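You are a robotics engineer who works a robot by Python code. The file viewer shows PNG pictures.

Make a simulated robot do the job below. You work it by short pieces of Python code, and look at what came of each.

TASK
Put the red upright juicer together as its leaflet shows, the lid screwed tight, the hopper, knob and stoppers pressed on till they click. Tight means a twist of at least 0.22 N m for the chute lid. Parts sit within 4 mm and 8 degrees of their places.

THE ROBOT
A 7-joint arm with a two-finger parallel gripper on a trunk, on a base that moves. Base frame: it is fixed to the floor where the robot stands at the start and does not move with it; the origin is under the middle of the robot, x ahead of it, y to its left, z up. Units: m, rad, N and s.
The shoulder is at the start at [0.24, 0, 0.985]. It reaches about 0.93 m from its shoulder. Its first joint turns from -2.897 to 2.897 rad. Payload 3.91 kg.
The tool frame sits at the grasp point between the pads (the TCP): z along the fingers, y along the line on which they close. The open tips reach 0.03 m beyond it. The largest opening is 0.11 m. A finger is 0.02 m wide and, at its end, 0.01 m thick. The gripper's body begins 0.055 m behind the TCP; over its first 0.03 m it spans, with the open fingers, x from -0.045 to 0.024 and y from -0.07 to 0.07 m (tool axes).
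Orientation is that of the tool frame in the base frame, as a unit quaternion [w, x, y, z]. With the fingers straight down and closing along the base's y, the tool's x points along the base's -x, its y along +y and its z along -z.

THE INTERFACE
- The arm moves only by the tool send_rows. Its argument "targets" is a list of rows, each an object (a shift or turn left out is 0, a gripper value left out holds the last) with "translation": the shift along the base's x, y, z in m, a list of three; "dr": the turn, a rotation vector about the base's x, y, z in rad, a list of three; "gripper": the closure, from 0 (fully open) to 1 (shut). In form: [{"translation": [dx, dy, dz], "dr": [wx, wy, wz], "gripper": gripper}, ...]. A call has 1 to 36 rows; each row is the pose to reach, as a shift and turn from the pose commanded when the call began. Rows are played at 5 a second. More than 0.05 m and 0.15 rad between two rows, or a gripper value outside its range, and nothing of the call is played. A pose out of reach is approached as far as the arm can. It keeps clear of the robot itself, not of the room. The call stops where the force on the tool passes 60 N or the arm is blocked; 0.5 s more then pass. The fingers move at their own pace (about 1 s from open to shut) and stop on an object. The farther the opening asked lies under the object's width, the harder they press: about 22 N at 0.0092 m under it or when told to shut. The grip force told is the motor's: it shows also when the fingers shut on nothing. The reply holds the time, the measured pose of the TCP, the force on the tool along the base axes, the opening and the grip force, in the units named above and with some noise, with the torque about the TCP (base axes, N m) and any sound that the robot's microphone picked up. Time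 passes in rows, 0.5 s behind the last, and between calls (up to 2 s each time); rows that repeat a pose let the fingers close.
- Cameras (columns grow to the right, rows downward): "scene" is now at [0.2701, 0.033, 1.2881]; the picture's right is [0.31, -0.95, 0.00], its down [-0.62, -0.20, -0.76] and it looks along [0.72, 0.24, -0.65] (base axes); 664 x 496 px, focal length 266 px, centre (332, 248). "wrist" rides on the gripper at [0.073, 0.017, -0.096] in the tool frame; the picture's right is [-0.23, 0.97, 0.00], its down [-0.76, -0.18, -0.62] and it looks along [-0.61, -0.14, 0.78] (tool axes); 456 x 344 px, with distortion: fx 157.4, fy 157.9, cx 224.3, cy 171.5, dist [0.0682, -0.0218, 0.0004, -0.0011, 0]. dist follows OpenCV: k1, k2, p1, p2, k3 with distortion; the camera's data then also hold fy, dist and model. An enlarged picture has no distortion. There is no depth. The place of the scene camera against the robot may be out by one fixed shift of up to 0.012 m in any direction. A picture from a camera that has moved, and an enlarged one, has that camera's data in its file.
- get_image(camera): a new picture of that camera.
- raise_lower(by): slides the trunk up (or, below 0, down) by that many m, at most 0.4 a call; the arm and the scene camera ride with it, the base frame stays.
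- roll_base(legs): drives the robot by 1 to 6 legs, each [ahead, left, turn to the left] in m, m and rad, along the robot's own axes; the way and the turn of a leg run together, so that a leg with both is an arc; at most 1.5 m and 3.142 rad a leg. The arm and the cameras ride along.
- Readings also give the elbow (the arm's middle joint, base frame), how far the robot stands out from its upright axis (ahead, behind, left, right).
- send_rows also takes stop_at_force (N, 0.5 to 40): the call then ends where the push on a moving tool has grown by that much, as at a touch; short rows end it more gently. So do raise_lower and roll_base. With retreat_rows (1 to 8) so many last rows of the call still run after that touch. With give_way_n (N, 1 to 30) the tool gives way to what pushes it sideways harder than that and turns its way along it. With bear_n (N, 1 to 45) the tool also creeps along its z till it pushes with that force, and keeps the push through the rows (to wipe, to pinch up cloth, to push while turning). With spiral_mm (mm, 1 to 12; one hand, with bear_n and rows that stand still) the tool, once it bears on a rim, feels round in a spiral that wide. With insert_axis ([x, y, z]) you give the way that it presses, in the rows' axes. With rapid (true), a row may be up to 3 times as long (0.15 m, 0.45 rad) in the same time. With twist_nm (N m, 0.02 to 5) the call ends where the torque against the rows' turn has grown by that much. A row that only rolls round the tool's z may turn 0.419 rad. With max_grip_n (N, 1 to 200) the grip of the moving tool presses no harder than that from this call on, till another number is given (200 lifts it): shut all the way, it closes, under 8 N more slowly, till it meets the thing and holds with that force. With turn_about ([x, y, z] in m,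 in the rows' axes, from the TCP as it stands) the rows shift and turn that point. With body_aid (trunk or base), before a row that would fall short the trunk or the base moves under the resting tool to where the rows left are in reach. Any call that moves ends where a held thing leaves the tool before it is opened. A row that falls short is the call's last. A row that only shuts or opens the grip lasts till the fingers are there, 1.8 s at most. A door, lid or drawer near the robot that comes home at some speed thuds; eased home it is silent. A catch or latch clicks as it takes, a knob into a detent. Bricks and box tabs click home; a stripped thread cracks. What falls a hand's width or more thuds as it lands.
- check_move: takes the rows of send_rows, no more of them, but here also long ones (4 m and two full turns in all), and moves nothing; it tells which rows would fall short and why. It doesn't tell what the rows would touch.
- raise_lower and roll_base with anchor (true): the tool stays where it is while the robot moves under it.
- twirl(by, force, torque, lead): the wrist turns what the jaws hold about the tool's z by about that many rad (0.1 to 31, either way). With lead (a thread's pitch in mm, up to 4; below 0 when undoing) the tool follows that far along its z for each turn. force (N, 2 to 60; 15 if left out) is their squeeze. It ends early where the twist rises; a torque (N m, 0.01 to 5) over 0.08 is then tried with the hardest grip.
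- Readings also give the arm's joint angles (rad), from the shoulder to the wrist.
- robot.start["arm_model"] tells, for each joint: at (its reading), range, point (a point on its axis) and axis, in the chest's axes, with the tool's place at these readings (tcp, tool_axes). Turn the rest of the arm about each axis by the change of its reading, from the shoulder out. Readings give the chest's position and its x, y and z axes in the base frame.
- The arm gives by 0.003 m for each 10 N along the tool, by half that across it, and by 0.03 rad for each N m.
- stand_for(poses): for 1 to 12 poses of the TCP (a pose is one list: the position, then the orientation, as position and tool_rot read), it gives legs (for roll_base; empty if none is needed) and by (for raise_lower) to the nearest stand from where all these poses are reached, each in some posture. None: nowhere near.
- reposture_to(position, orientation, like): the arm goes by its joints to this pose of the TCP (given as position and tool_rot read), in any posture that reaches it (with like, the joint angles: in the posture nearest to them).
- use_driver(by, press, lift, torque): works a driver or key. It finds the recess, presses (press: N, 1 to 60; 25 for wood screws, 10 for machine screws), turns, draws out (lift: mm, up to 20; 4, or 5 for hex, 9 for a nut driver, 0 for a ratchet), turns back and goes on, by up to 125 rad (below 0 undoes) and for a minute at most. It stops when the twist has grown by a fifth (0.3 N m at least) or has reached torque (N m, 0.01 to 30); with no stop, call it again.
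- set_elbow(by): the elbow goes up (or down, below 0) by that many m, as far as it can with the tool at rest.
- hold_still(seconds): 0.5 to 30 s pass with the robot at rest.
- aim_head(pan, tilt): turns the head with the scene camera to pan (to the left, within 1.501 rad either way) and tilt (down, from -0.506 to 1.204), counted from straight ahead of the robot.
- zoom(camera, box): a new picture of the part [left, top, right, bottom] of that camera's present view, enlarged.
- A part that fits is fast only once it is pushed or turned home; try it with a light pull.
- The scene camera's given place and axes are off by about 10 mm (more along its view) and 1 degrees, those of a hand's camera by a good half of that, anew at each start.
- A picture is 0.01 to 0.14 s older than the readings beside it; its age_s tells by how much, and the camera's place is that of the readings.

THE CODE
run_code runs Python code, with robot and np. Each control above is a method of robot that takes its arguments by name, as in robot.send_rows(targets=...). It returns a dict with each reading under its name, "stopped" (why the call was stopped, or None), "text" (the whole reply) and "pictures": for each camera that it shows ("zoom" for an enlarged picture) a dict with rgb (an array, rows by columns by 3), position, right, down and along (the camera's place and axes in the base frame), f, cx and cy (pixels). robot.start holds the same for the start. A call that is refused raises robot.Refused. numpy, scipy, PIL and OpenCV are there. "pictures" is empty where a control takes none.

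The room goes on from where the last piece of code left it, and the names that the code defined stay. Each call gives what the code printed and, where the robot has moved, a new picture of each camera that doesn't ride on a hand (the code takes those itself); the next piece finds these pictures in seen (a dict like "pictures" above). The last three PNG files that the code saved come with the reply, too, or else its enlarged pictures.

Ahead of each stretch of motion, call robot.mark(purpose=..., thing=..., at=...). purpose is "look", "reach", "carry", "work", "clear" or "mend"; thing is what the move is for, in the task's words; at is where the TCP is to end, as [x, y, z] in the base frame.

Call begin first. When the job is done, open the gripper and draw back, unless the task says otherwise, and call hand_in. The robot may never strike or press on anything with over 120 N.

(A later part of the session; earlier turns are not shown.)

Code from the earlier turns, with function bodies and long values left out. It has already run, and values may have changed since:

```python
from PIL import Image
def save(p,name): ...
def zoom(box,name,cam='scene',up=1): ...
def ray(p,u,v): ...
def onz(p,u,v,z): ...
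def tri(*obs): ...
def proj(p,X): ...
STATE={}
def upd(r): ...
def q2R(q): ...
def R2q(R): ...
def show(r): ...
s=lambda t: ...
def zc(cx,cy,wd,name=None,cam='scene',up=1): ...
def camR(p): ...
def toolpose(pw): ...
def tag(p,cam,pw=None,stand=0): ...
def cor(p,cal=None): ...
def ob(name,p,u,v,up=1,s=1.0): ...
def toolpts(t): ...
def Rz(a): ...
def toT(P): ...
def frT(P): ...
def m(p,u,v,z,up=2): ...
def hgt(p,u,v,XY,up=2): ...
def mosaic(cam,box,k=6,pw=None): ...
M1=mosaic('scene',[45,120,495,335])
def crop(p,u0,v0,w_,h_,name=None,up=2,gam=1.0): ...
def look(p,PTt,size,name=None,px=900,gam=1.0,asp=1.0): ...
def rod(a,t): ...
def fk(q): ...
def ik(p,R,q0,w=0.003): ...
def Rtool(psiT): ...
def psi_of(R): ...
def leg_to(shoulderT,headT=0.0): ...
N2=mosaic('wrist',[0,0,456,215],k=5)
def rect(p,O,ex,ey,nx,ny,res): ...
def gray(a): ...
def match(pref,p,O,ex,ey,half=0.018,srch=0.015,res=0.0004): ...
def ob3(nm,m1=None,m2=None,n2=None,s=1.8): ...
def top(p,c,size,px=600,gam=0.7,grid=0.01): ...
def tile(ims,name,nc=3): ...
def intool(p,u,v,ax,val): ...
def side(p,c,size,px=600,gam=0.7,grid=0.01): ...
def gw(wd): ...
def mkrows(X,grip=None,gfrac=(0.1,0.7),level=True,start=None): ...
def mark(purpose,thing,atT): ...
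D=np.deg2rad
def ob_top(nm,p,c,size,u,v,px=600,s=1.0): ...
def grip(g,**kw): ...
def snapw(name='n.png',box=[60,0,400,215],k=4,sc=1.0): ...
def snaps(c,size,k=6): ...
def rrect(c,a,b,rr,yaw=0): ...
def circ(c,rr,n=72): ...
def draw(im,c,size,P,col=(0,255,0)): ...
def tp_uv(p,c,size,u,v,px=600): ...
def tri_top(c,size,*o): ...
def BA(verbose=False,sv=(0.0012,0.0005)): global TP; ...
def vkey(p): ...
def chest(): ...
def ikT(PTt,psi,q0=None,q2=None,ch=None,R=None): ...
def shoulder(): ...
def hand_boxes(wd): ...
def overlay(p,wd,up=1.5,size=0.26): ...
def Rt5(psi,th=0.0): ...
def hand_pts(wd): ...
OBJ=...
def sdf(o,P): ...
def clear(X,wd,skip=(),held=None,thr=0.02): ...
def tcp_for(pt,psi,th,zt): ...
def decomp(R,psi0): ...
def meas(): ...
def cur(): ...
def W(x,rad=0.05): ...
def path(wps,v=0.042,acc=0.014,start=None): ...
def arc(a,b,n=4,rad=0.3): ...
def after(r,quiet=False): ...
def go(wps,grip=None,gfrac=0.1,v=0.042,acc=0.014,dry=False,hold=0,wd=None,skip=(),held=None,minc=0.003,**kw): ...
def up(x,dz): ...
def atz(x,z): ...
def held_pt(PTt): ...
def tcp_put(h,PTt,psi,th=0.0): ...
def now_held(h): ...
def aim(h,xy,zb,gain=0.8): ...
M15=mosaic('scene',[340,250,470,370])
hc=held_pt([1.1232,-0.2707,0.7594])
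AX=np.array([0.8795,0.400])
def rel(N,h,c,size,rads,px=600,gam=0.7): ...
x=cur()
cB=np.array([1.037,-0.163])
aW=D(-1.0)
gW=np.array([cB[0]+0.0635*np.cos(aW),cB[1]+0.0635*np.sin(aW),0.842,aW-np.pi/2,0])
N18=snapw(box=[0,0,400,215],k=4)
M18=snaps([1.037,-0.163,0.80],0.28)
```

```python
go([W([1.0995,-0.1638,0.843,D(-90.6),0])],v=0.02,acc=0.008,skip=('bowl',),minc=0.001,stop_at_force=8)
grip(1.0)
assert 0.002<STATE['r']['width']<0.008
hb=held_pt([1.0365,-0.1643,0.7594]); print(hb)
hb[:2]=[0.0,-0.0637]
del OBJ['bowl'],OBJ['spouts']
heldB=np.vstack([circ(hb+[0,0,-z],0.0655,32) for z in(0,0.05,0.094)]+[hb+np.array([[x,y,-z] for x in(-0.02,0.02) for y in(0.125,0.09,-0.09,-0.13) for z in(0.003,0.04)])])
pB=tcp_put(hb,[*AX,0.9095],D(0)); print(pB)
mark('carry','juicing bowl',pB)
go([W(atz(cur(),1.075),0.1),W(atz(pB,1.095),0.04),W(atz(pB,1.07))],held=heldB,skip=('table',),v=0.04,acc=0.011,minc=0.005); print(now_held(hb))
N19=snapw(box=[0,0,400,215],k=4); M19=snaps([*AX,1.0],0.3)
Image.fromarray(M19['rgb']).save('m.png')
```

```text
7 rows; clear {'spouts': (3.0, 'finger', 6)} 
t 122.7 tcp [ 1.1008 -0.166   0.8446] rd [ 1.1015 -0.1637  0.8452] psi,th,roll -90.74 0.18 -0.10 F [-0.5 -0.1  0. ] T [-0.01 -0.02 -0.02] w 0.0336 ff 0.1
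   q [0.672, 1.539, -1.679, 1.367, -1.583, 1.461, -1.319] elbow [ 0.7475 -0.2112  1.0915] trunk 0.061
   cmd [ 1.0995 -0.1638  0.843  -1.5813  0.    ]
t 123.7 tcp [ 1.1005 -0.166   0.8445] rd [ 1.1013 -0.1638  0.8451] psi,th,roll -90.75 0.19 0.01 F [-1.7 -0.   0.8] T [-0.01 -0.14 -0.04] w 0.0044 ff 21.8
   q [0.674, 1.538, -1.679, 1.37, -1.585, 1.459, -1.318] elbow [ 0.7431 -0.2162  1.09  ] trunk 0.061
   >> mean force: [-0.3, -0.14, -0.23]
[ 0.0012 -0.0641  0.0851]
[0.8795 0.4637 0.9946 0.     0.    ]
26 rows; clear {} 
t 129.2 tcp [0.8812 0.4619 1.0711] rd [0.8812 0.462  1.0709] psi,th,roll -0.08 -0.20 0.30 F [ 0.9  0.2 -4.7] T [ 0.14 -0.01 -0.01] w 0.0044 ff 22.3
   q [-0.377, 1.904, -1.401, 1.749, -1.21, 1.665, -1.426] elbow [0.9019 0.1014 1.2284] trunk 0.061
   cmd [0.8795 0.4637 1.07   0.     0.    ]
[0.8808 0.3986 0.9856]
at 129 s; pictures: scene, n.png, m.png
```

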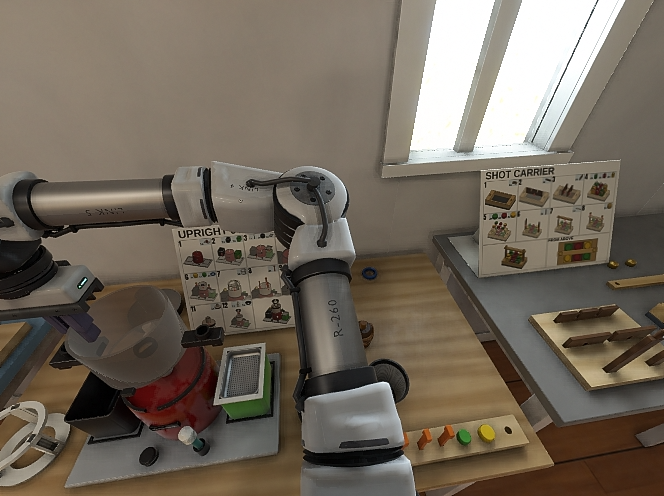

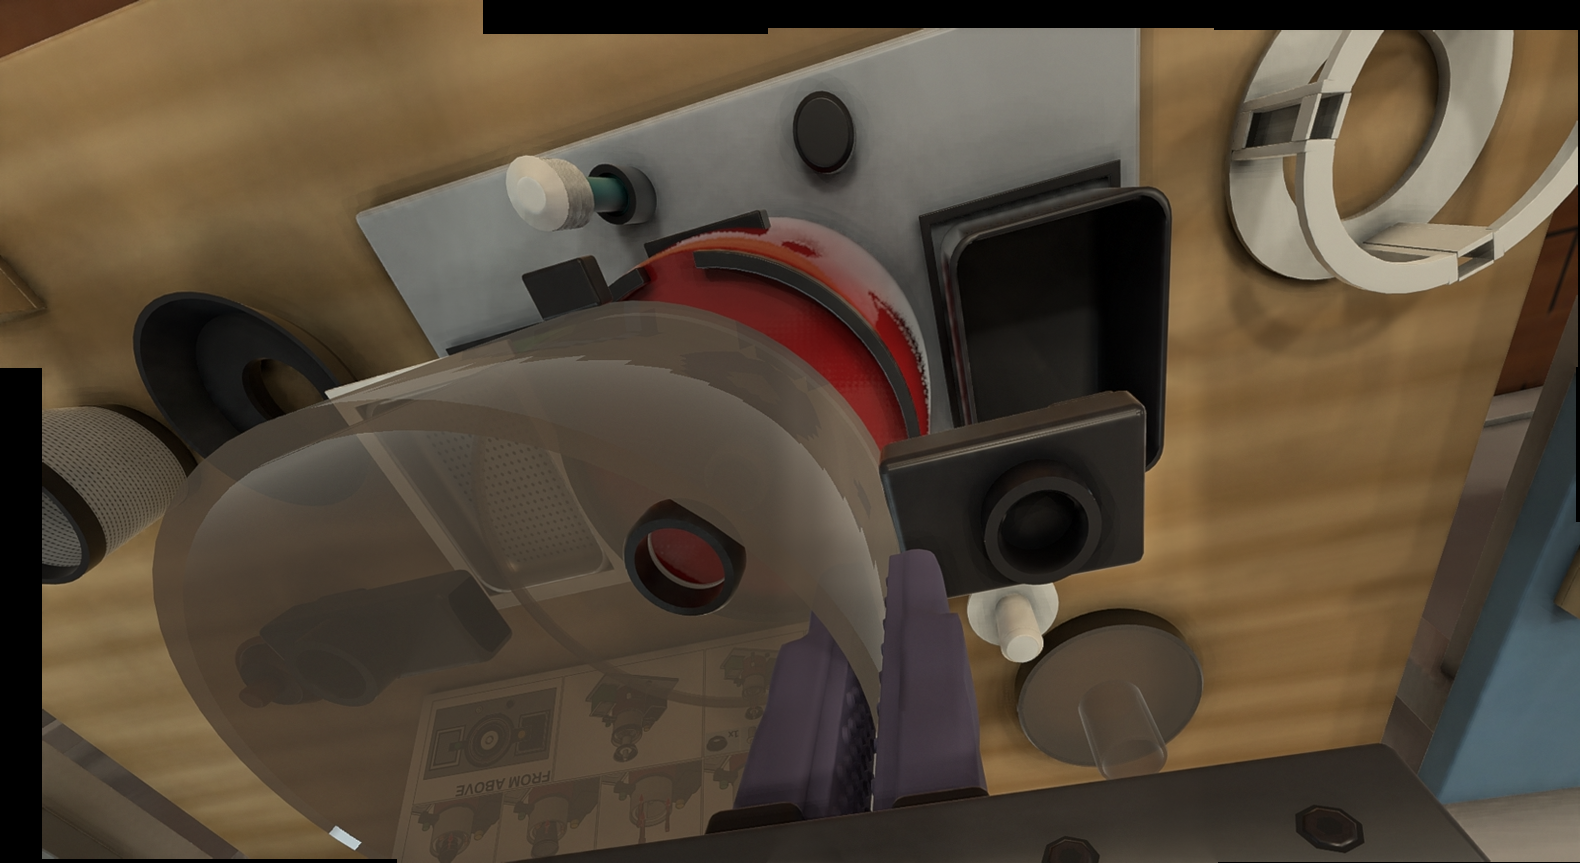

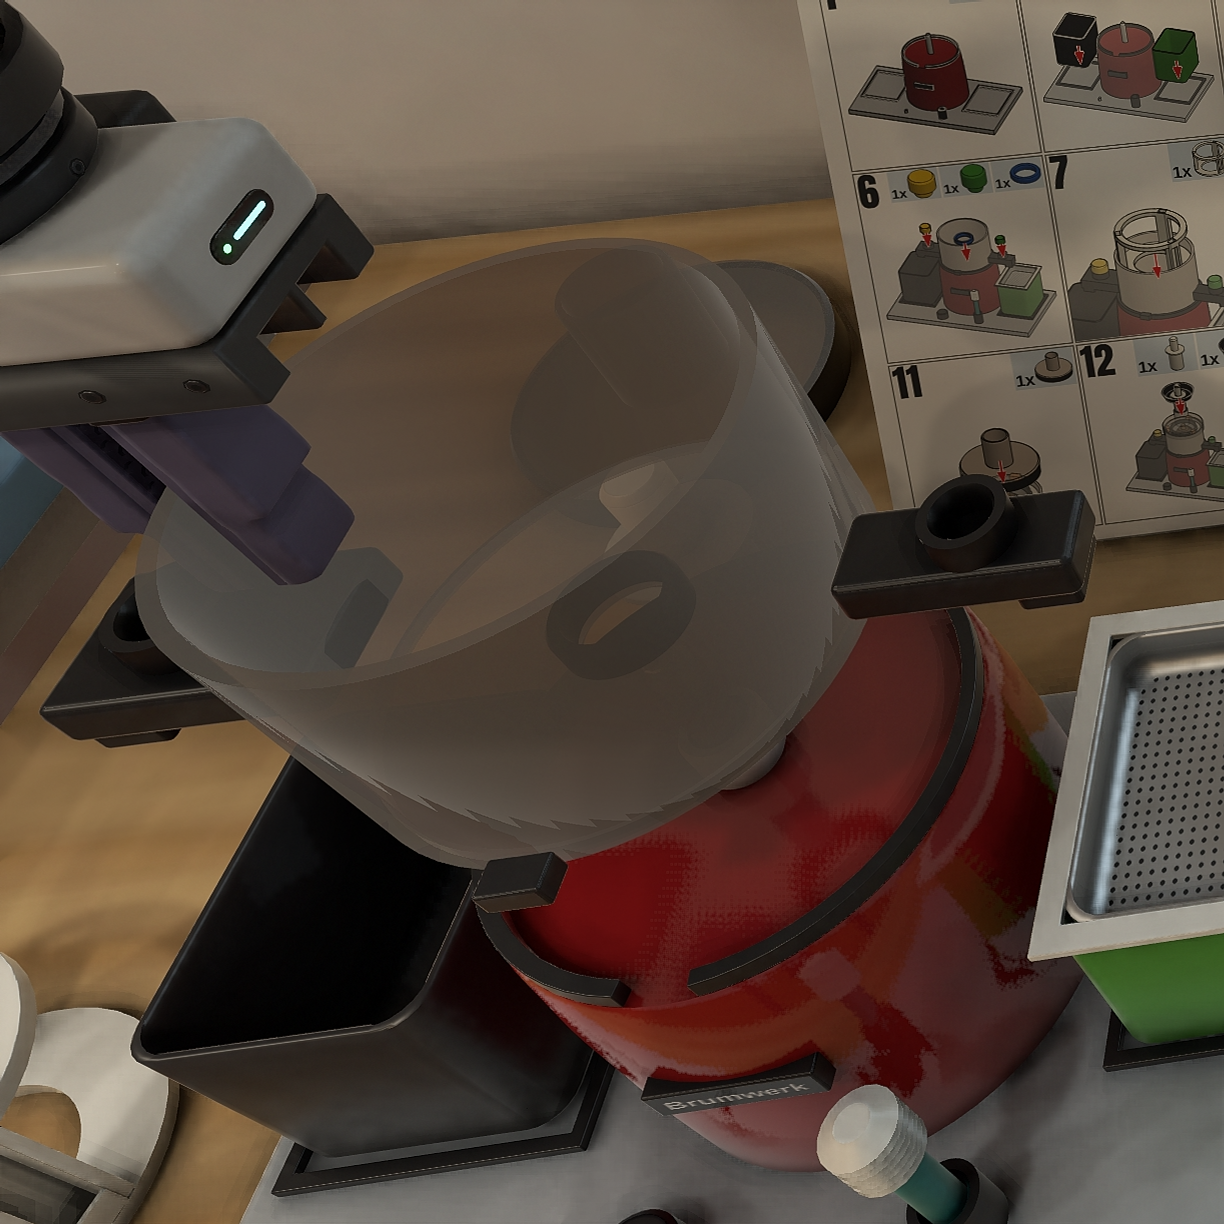

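```python
def T3(*o):
    X,e=tri(*[(cor(p),u,v) for p,u,v in o]); return toT(X),round(max(e)*2000,1)
b=0.80372
F={'lugF':T3((N18,639,249),(M15,536/2,821/2)),'lugB':T3((N18,684,240),(M15,519/2,772/2)),'boss':T3((N18,735,468),(M15,843/2,744/2)),
'pulp':T3((N18,993,430),(N2,531/b,716/b)),'juice':T3((M15,1022/2,1079/2),(N2,388/b,516/b),(M1,1441*1.5,463*1.5))}
Fm={}
for k,(X,e) in F.items(): Fm[k]=(X-[1.0367,-0.1638,0.7594])@Rz(D(-0.5)); print(k,X,e,Fm[k])
print('lug',T3((N19,522,273),(M19,540,878)),T3((N19,588,257),(M19,474,893)),'boss',T3((N19,679,564),(M19,612,602)),'notch',T3((N19,693,254),(M19,612,988)),T3((N19,634,270),(M19,690,980)))
b_=now_held(hb)
ims=[]
for p in (N19,M19):
    ims+=rel(p,hb,[0.8795,0.400],0.16,[(b_[2]+0.0946,b_,[0.0615,0.0655]),(b_[2]+Fm['boss'][2],b_,[0.0135,0.0168]),(0.9175,AX,[0.067,0.0715])])
tile(ims,'a.png')
```

```text
lugF [ 1.0303 -0.0883  0.7693] 1.6 [-0.007   0.0754  0.0099]
lugB [ 1.0458 -0.0892  0.767 ] 2.3 [0.0084 0.0747 0.0076]
boss [ 1.0359 -0.1635  0.7775] 0.1 [-0.0008  0.0003  0.0181]
pulp [ 1.1367 -0.1699  0.7871] 1.8 [ 0.1001 -0.0052  0.0277]
juice [ 0.9326 -0.1601  0.7999] 4.1 [-0.1042  0.0028  0.0405]
lug (array([0.8066, 0.3919, 0.9968]), 3.5) (array([0.8066, 0.4079, 0.995 ]), 2.3) boss (array([0.8797, 0.3992, 1.0032]), 2.1) notch (array([0.8107, 0.4101, 0.92  ]), 1.6) (array([0.8103, 0.3891, 0.9195]), 1.2)
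at 129 s; pictures: a.png
```

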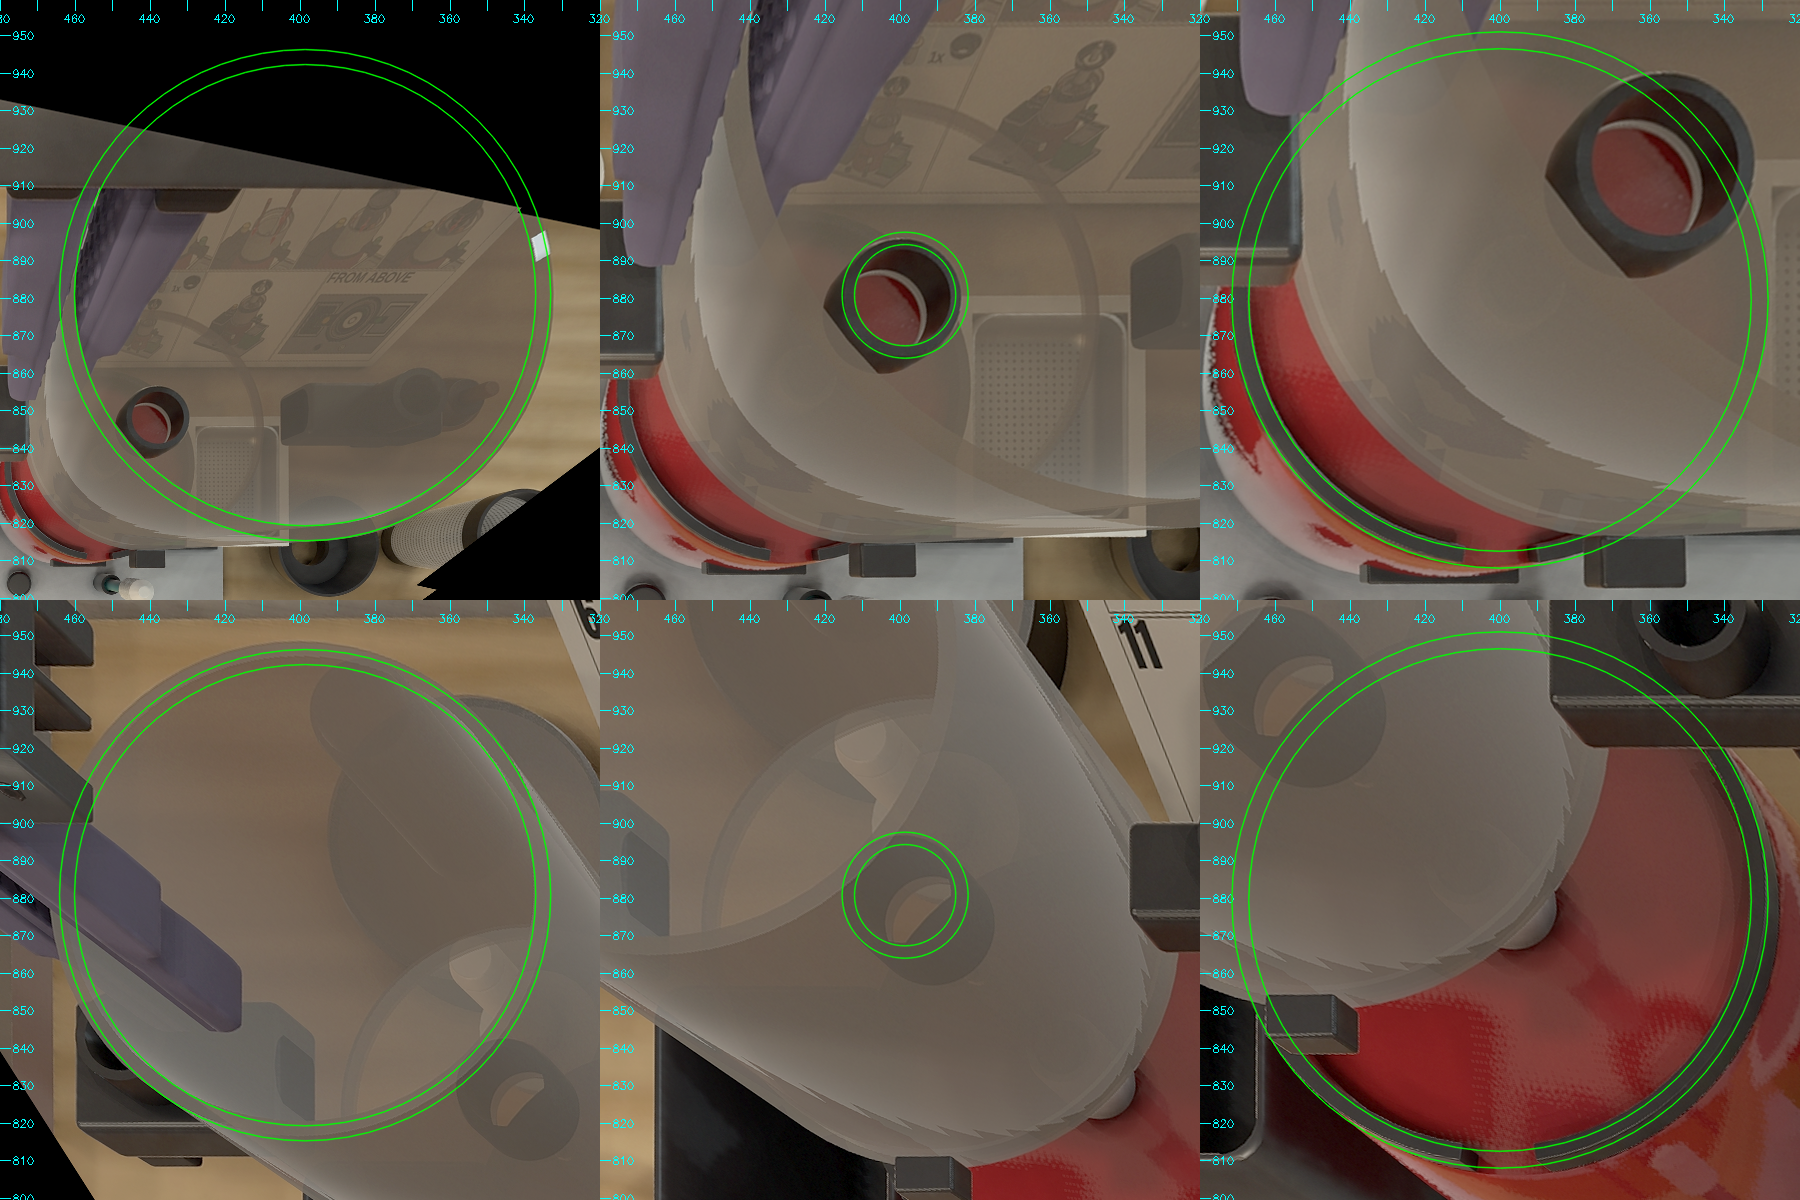

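```python
x=cur(); x[0]-=0.0003; x[1]+=0.0002
go([W(atz(x,1.021))],v=0.008,acc=0.004,stop_at_force=4); b_=now_held(hb); print(b_)
N20=snapw(box=[60,0,340,215],k=5); M20=snaps([0.83,0.40,0.93],0.1)
c_=[0.812,0.400]
tile(rel(N20,hb,AX,0.05,[(b_[2]+0.0185,AX,[0.0125,0.0155]),(0.972,AX,[0.0048])])+[top(N20,[*c_,b_[2]+0.008],0.05,grid=0.005),top(N20,[*c_,0.9175],0.05,grid=0.005),top(M20,[*c_,b_[2]+0.008],0.05,grid=0.005),top(M20,[*c_,0.9175],0.05,grid=0.005)],'a.png')
```

```text
9 rows; clear {} 
t 131.8 tcp [0.8801 0.4635 1.0225] rd [0.8794 0.4617 1.0225] psi,th,roll -0.07 -0.30 0.18 F [-0.1  0.4 -3.6] T [ 0.18 -0.01  0.  ] w 0.0044 ff 22.1
   q [-0.374, 1.845, -1.47, 1.805, -1.278, 1.599, -1.401] elbow [0.9084 0.1026 1.2033] trunk 0.061
   cmd [0.8792 0.4639 1.021  0.     0.    ]
[0.8796 0.4001 0.9372]
at 132 s; pictures: scene, n.png, a.png
```

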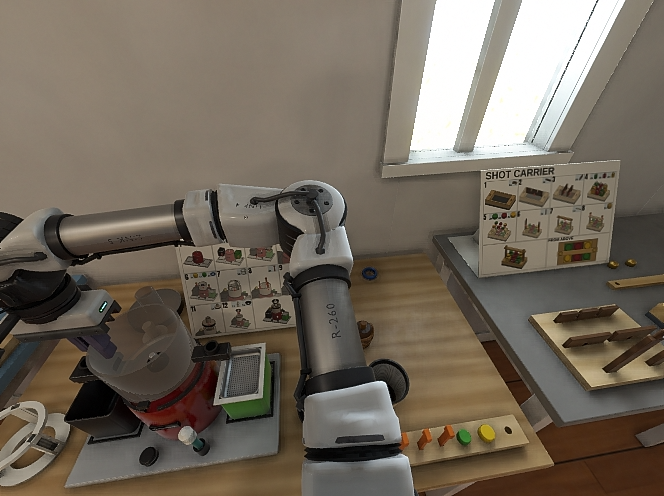

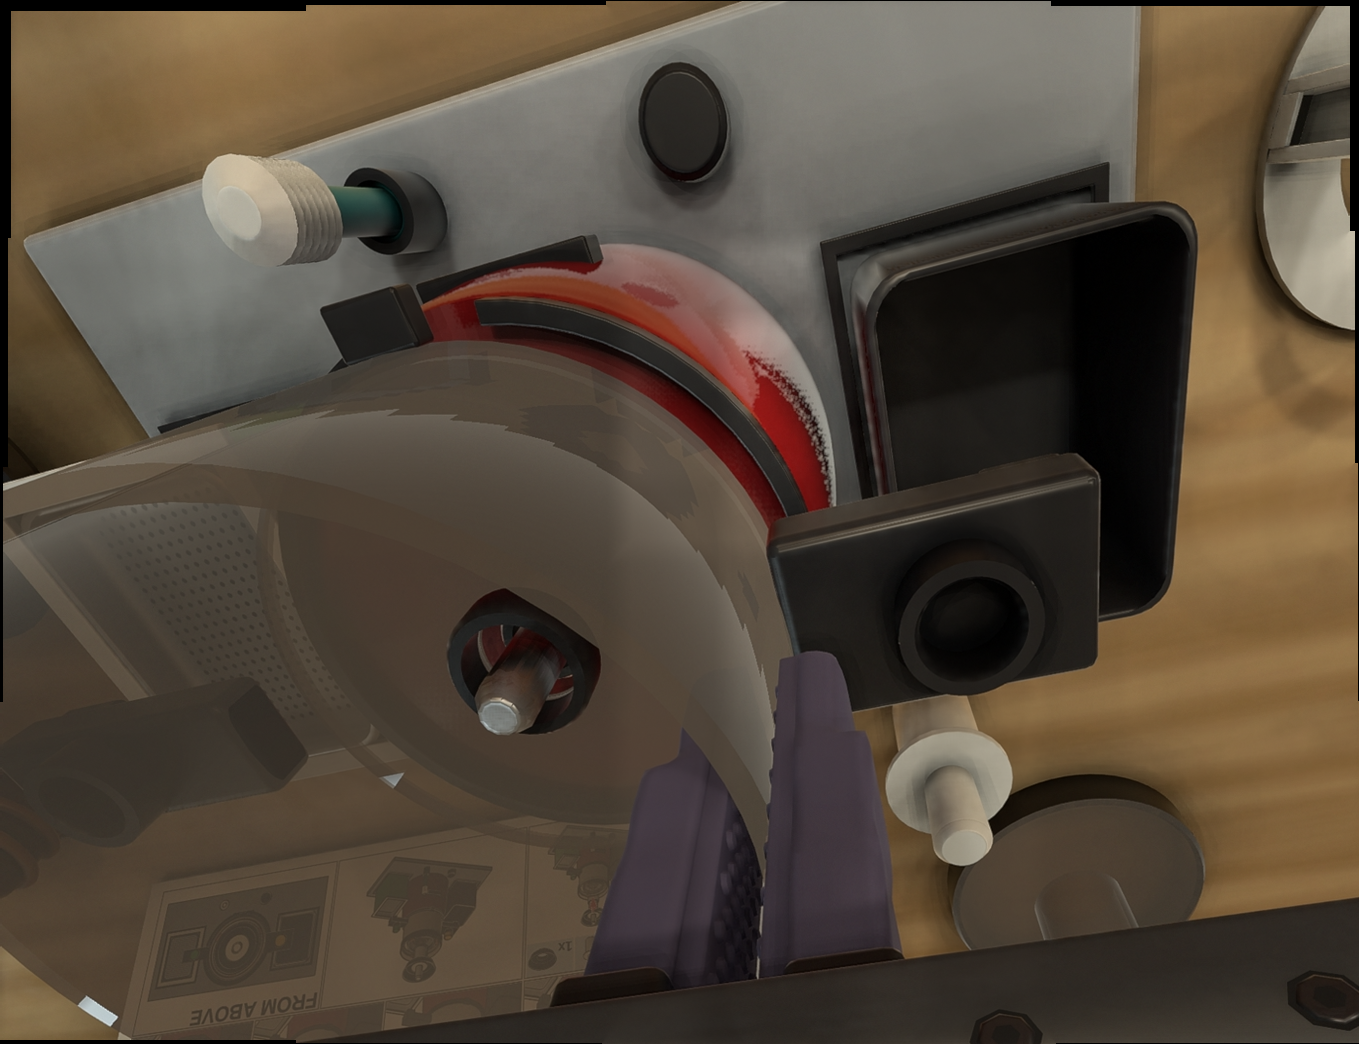

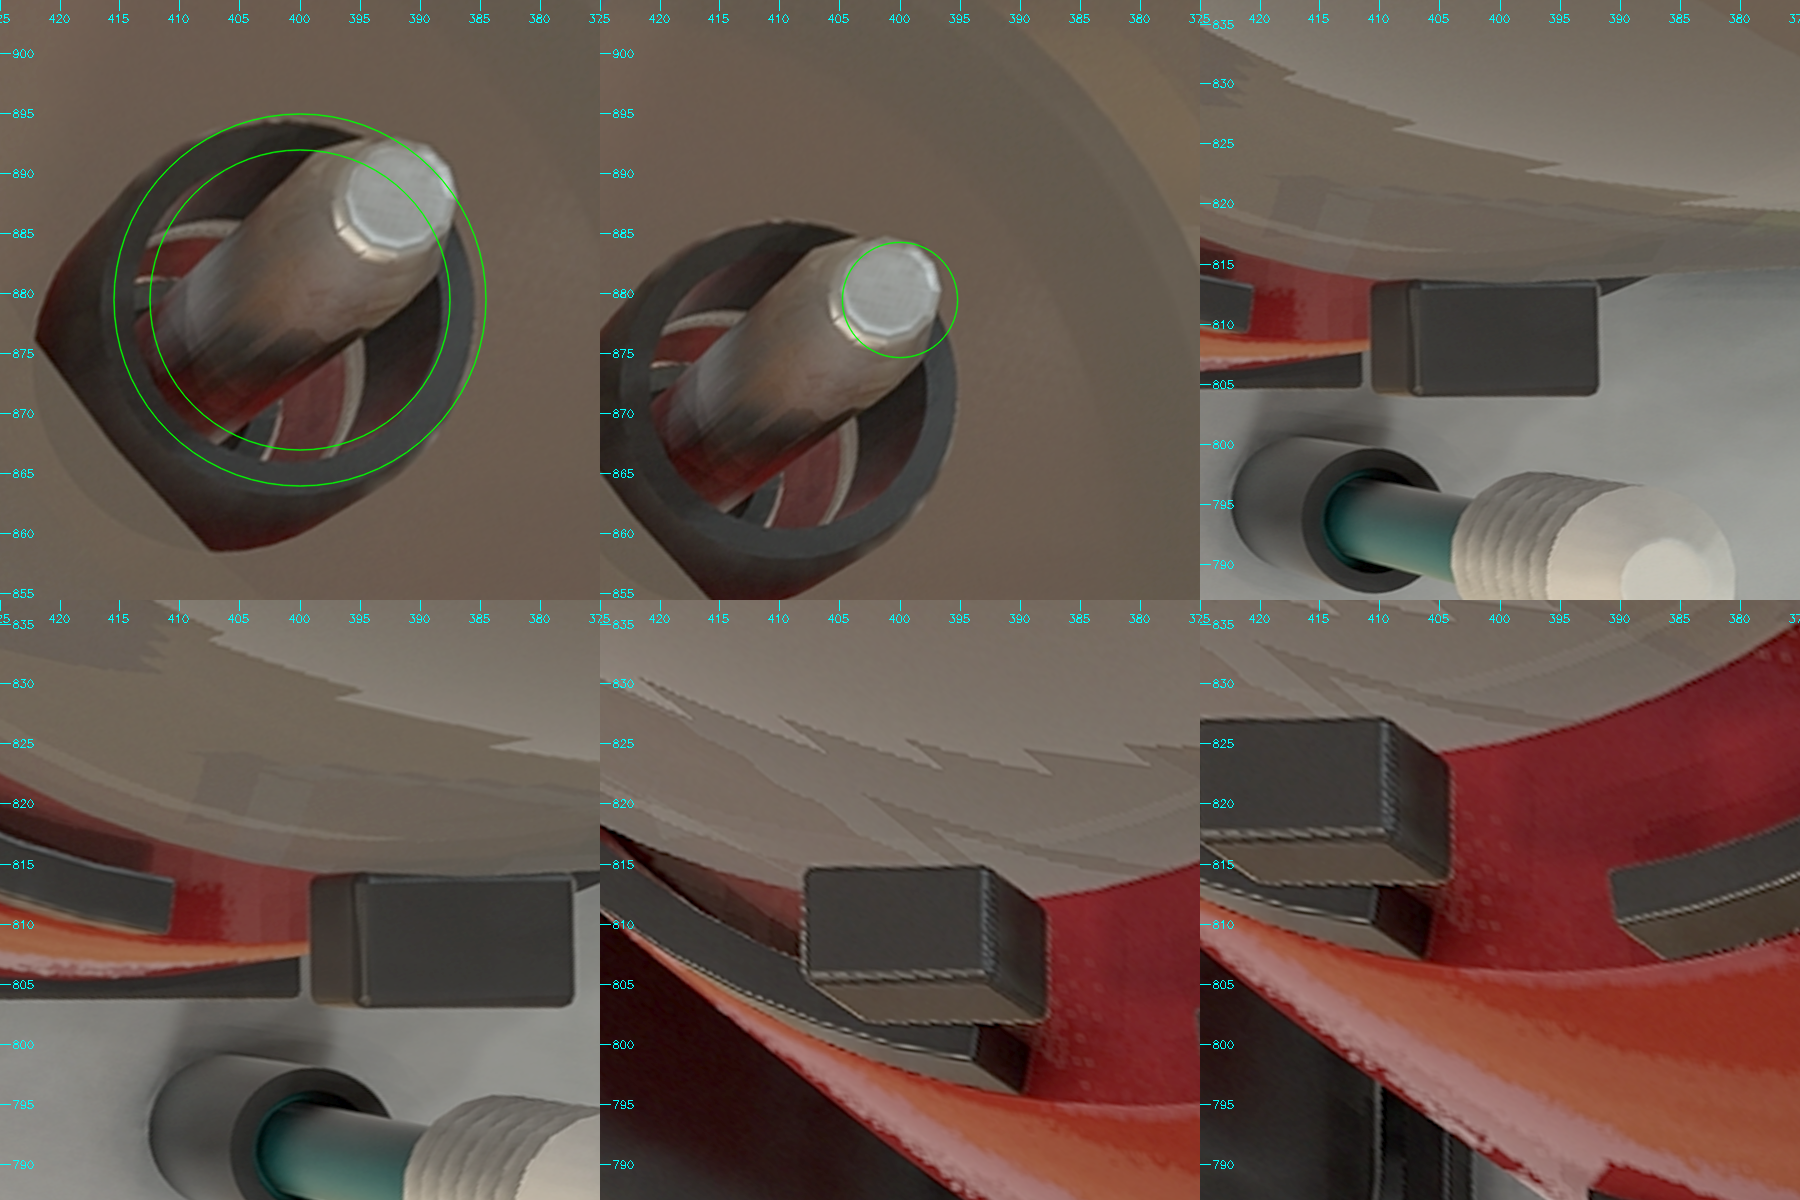

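```python
x=cur(); x[0]+=0.0008; x[1]+=0.0003
go([W(up(x,-0.002),0.002),W(atz(x,0.987))],v=0.003,acc=0.002,stop_at_force=7); b_=now_held(hb); print(b_)
N21=snapw(box=[60,0,340,215],k=5); M21=snaps([0.85,0.40,0.93],0.2)
Image.fromarray(M21['rgb']).save('m.png')
```

```text
13 rows; clear {} 
t 134.8 tcp [0.8795 0.4628 0.9956] rd [0.8803 0.4626 0.9933] psi,th,roll -0.10 0.02 -0.12 F [ 0.   0.6 -3.1] T [0.18 0.01 0.01] w 0.0044 ff 21.9
   q [-0.379, 1.815, -1.515, 1.824, -1.321, 1.566, -1.391] elbow [0.9075 0.1038 1.1936] trunk 0.062
   >> stopped in row 12: the force on the tool changed by as much as was asked; the commanded pose now lies on the row's line, as far along as the tool got
   cmd [0.88   0.4642 0.9955 0.     0.    ]
[0.8794 0.3989 0.9106]
at 135 s; pictures: scene, n.png, m.png
```

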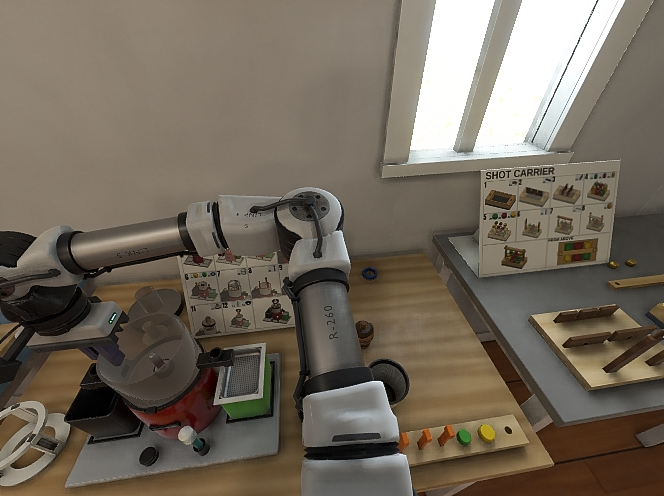

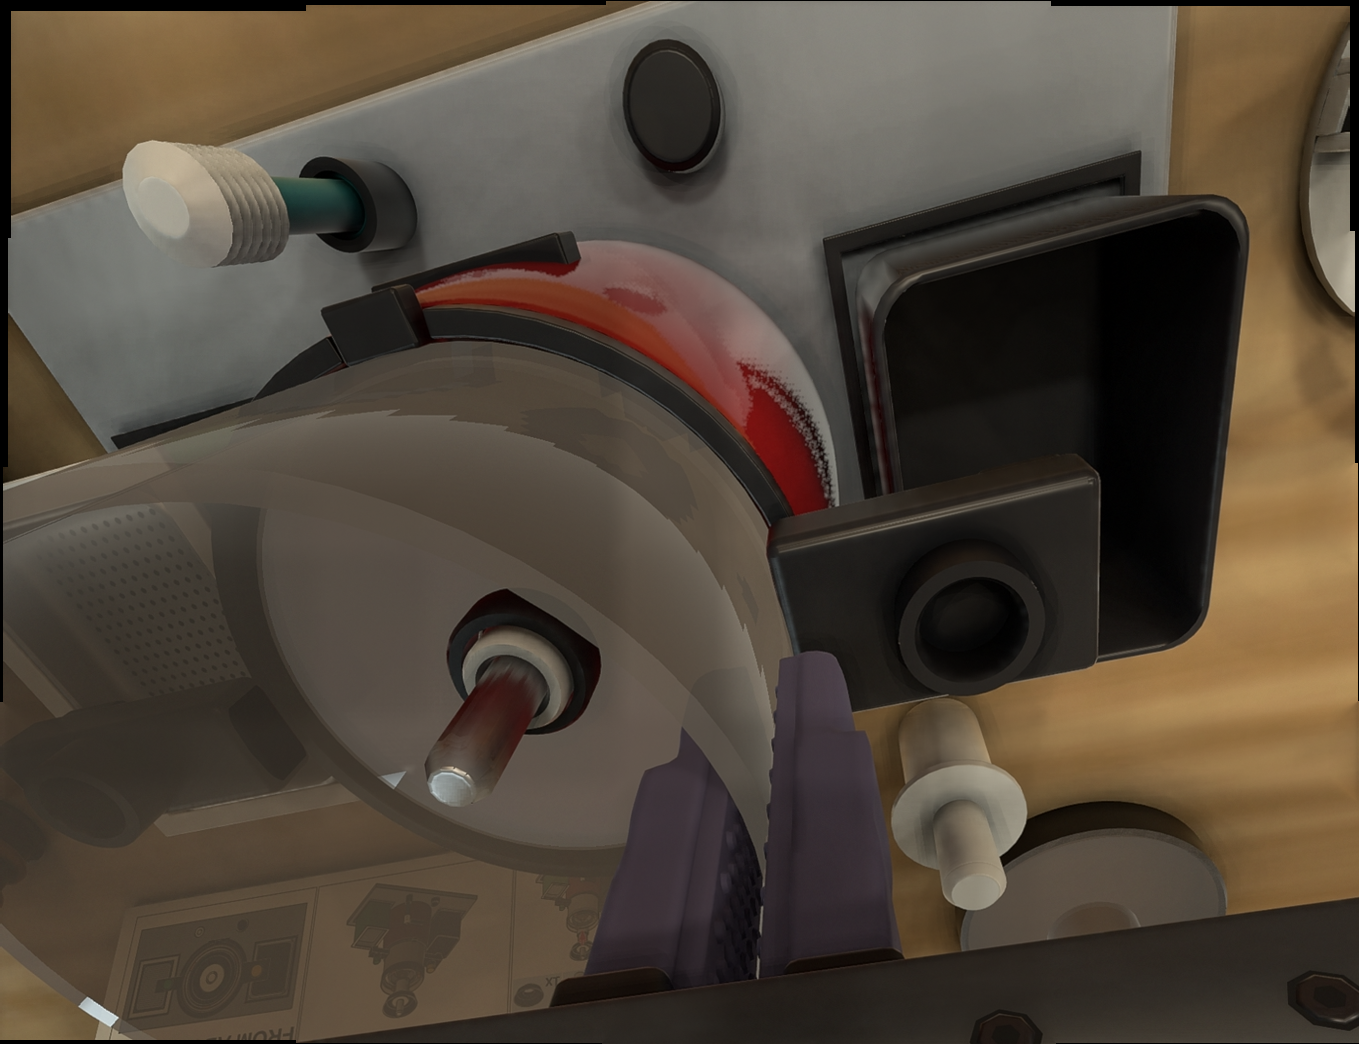

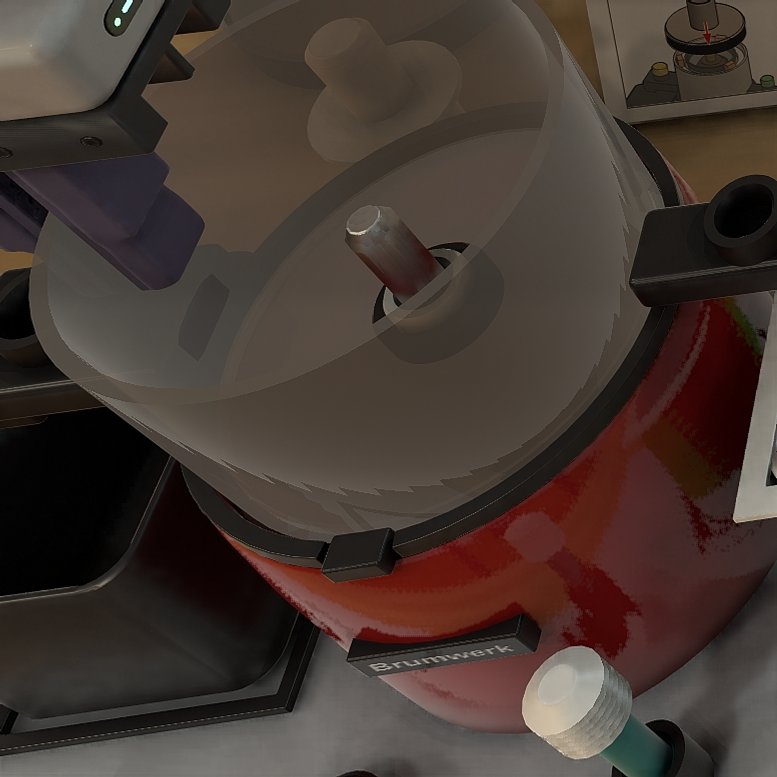

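```python
OBJ['bowl']=('tube',0.8795,0.3997,0.0615,0.0655,0.9095,1.004); OBJ['spL']=('box',0.8795,0.495,0.02,0.031,0.912,0.94,0); OBJ['spR']=('box',0.8795,0.305,0.013,0.031,0.912,0.938,0)
OBJ['sockL']=('cyl',0.8795,0.5,0.0145,0.94,0.951); OBJ['sockR']=('cyl',0.8795,0.298,0.012,0.938,0.951)
OBJ['green']=('cyl',0.7278,-0.1595,0.0115,0.783,0.798)
gY=np.array([0.7276,-0.206,0.8155,D(-90),0])
mark('clear','juicing bowl',atz(cur(),1.08))
grip(gw(0.042))
mark('reach','yellow stopper',gY)
a_=W(atz(cur(),1.085),0.06); b_=W(atz(gY,0.96),0.06); A_=arc(a_,b_,4)
for w_,z in zip(A_,(1.085,1.06,1.02,0.99)): w_[2]=z
go([a_]+A_+[b_,W(atz(gY,0.86))],v=0.046,skip=('sockL',))
N22=snapw(box=[100,30,340,200],k=5); M22=snaps([*AX,0.95],0.3)
tile([top(N22,[0.7276,-0.206,0.7978],0.05,grid=0.005),top(N22,[0.7276,-0.159,0.7978],0.05,grid=0.005),side(N22,[0.7276,-0.206,0.79],0.05,grid=0.005),top(M22,[0.8795,0.298,0.95],0.05,grid=0.005,gam=0.5),top(N21,[0.8795,0.5,0.95],0.05,grid=0.005,gam=0.5),top(M22,[0.8795,0.5,0.95],0.05,grid=0.005,gam=0.5)],'a.png')
```

```text
t 135.8 tcp [0.88   0.4639 0.9937] rd [0.8795 0.4626 0.9946] psi,th,roll 0.01 -0.04 -0.19 F [-0.3 -0.1 -0.7] T [-0.   -0.02 -0.02] w 0.0415 ff 0.2
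   q [-0.379, 1.815, -1.515, 1.826, -1.321, 1.566, -1.389] elbow [0.9075 0.1038 1.1936] trunk 0.062
   >> mean force: [0.27, 0.04, -0.45]
25 rows; clear {'bowl': (16.5, 'finger', 0)} 
t 141.1 tcp [ 0.7268 -0.2086  0.8583] rd [ 0.7272 -0.2076  0.8586] psi,th,roll -90.13 0.12 0.01 F [ 0.3 -0.2  0.7] T [0.01 0.02 0.01] w 0.0415 ff 0.1
   q [1.782, 1.454, -1.641, 2.332, -1.705, 1.602, -1.477] elbow [ 0.3675 -0.2059  1.0591] trunk 0.062
   cmd [ 0.7276 -0.206   0.86   -1.5708  0.    ]
at 141 s; pictures: scene, n.png, a.png
```

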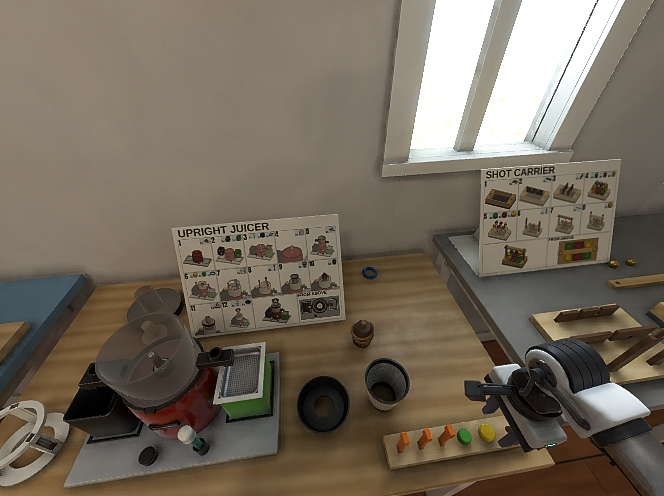

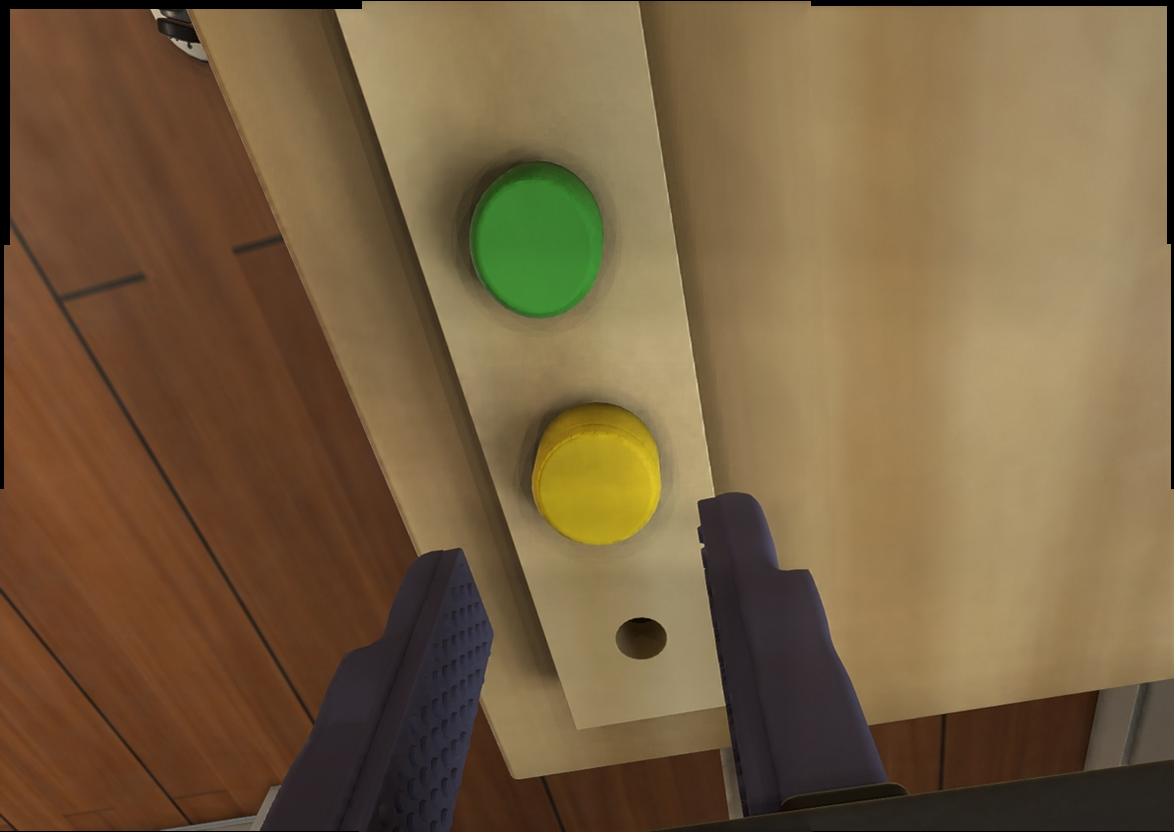

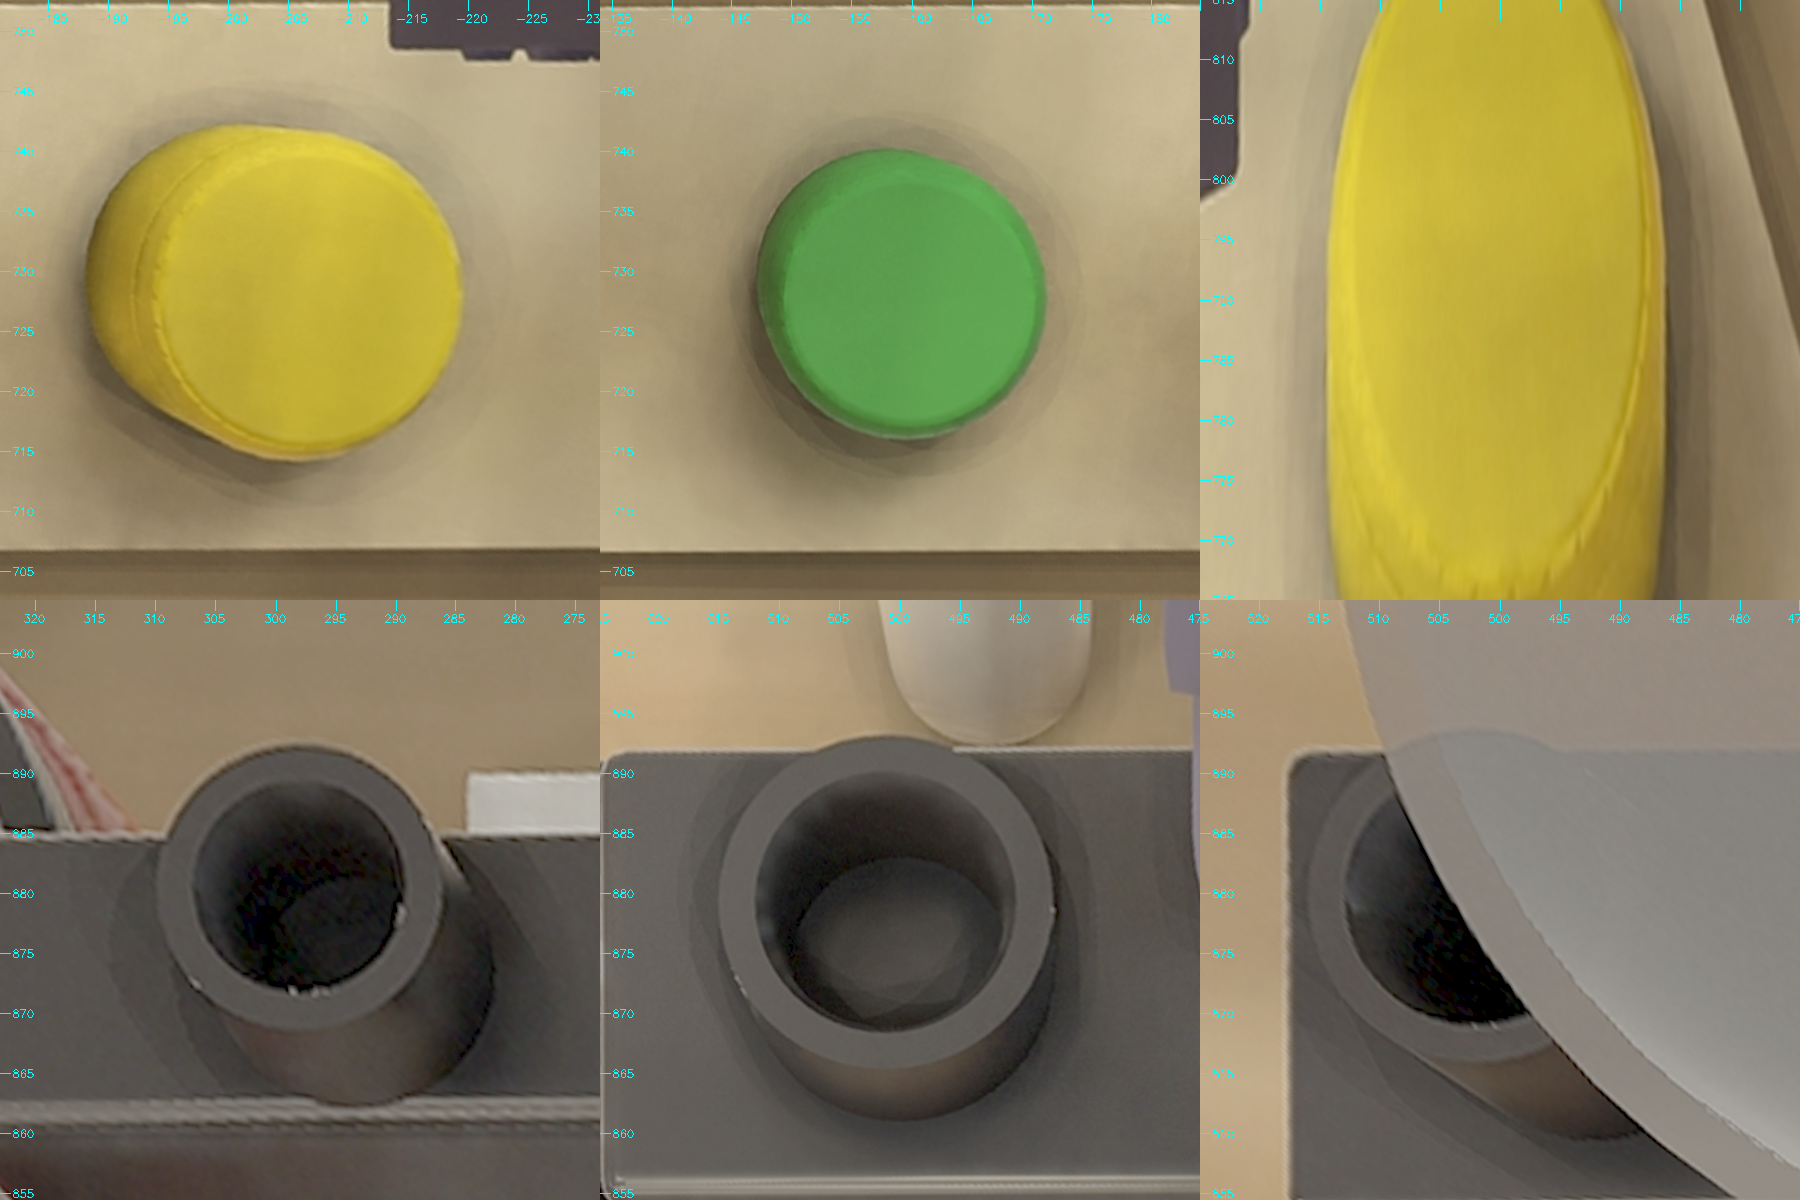

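```python
go([W([0.728,-0.2056,0.8168,D(-90),0])],v=0.012,acc=0.006,minc=0.002,stop_at_force=6)
grip(1.0)
assert 0.022<STATE['r']['width']<0.031
hy=held_pt([0.7276,-0.2066,0.7978]); print(hy); hy[1]=0.0003
heldY=np.vstack([circ(hy+[0,0,z],rr,12) for z,rr in((0,0.014),(0.015,0.014),(0.03,0.01))])
pY=tcp_put(hy,[0.8794,0.5012,0.965],D(-70)); print(pY)
mark('carry','yellow stopper',pY)
a_=W(atz(cur(),0.96),0.06); b_=W(atz(pY,1.085),0.05); A_=arc(a_,b_,4)
for w_,z in zip(A_,(1.0,1.04,1.075,1.085)): w_[2]=z
go([a_]+A_+[b_,W(up(pY,0.022))],v=0.046,held=heldY,skip=('rack',)); b_=now_held(hy); print(b_)
N23=snapw(box=[120,30,340,190],k=5)
S_=[0.8794,0.5012]
tile(rel(N23,hy,S_,0.05,[(b_[2],b_,[0.012]),(0.95,S_,[0.0108,0.014])])+[side(N23,[*S_,0.965],0.08,grid=0.005)],'a.png')
```

```text
6 rows; clear {'rack': (3.8, 'finger', 5)} 
t 143.3 tcp [ 0.7271 -0.208   0.8154] rd [ 0.7268 -0.207   0.8162] psi,th,roll -90.05 0.06 0.03 F [ 0.2  0.3 -0.4] T [0.01 0.04 0.02] w 0.0415 ff 0.0
   q [1.784, 1.414, -1.756, 2.309, -1.813, 1.543, -1.485] elbow [ 0.3686 -0.2019  1.0439] trunk 0.062
   cmd [ 0.728  -0.2056  0.8168 -1.5708  0.    ]
t 144.3 tcp [ 0.7273 -0.2077  0.8153] rd [ 0.7269 -0.2067  0.8161] psi,th,roll -90.02 0.06 0.03 F [-0.5 -0.1  0.4] T [ 0.01 -0.01 -0.03] w 0.0269 ff 21.6
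   q [1.784, 1.414, -1.756, 2.309, -1.813, 1.543, -1.485] elbow [ 0.3686 -0.2019  1.0439] trunk 0.062
   >> mean force: [-0.05, 0.04, -0.11]
[0.0011 0.0003 0.0175]
[ 0.8795  0.5     0.9825 -1.2217  0.    ]
27 rows; clear {'sockL': (6.0, 'held', 26), 'spL': (17.0, 'held', 26), 'bowl': (19.0, 'finger', 26), 'green': (19.5, 'held', 0)} 
t 150.0 tcp [0.8809 0.5017 1.0031] rd [0.8801 0.5005 1.0035] psi,th,roll -69.82 -0.33 -0.13 F [ 0.3  0.  -0.2] T [-0.02  0.02  0.02] w 0.0269 ff 22.5
   q [-0.482, 1.874, -1.571, 1.703, -1.265, 1.525, -0.201] elbow [0.8991 0.1395 1.2123] trunk 0.062
   cmd [ 0.8795  0.5     1.0045 -1.2217  0.    ]
[0.8807 0.503  0.9857]
at 150 s; pictures: scene, n.png, a.png
```

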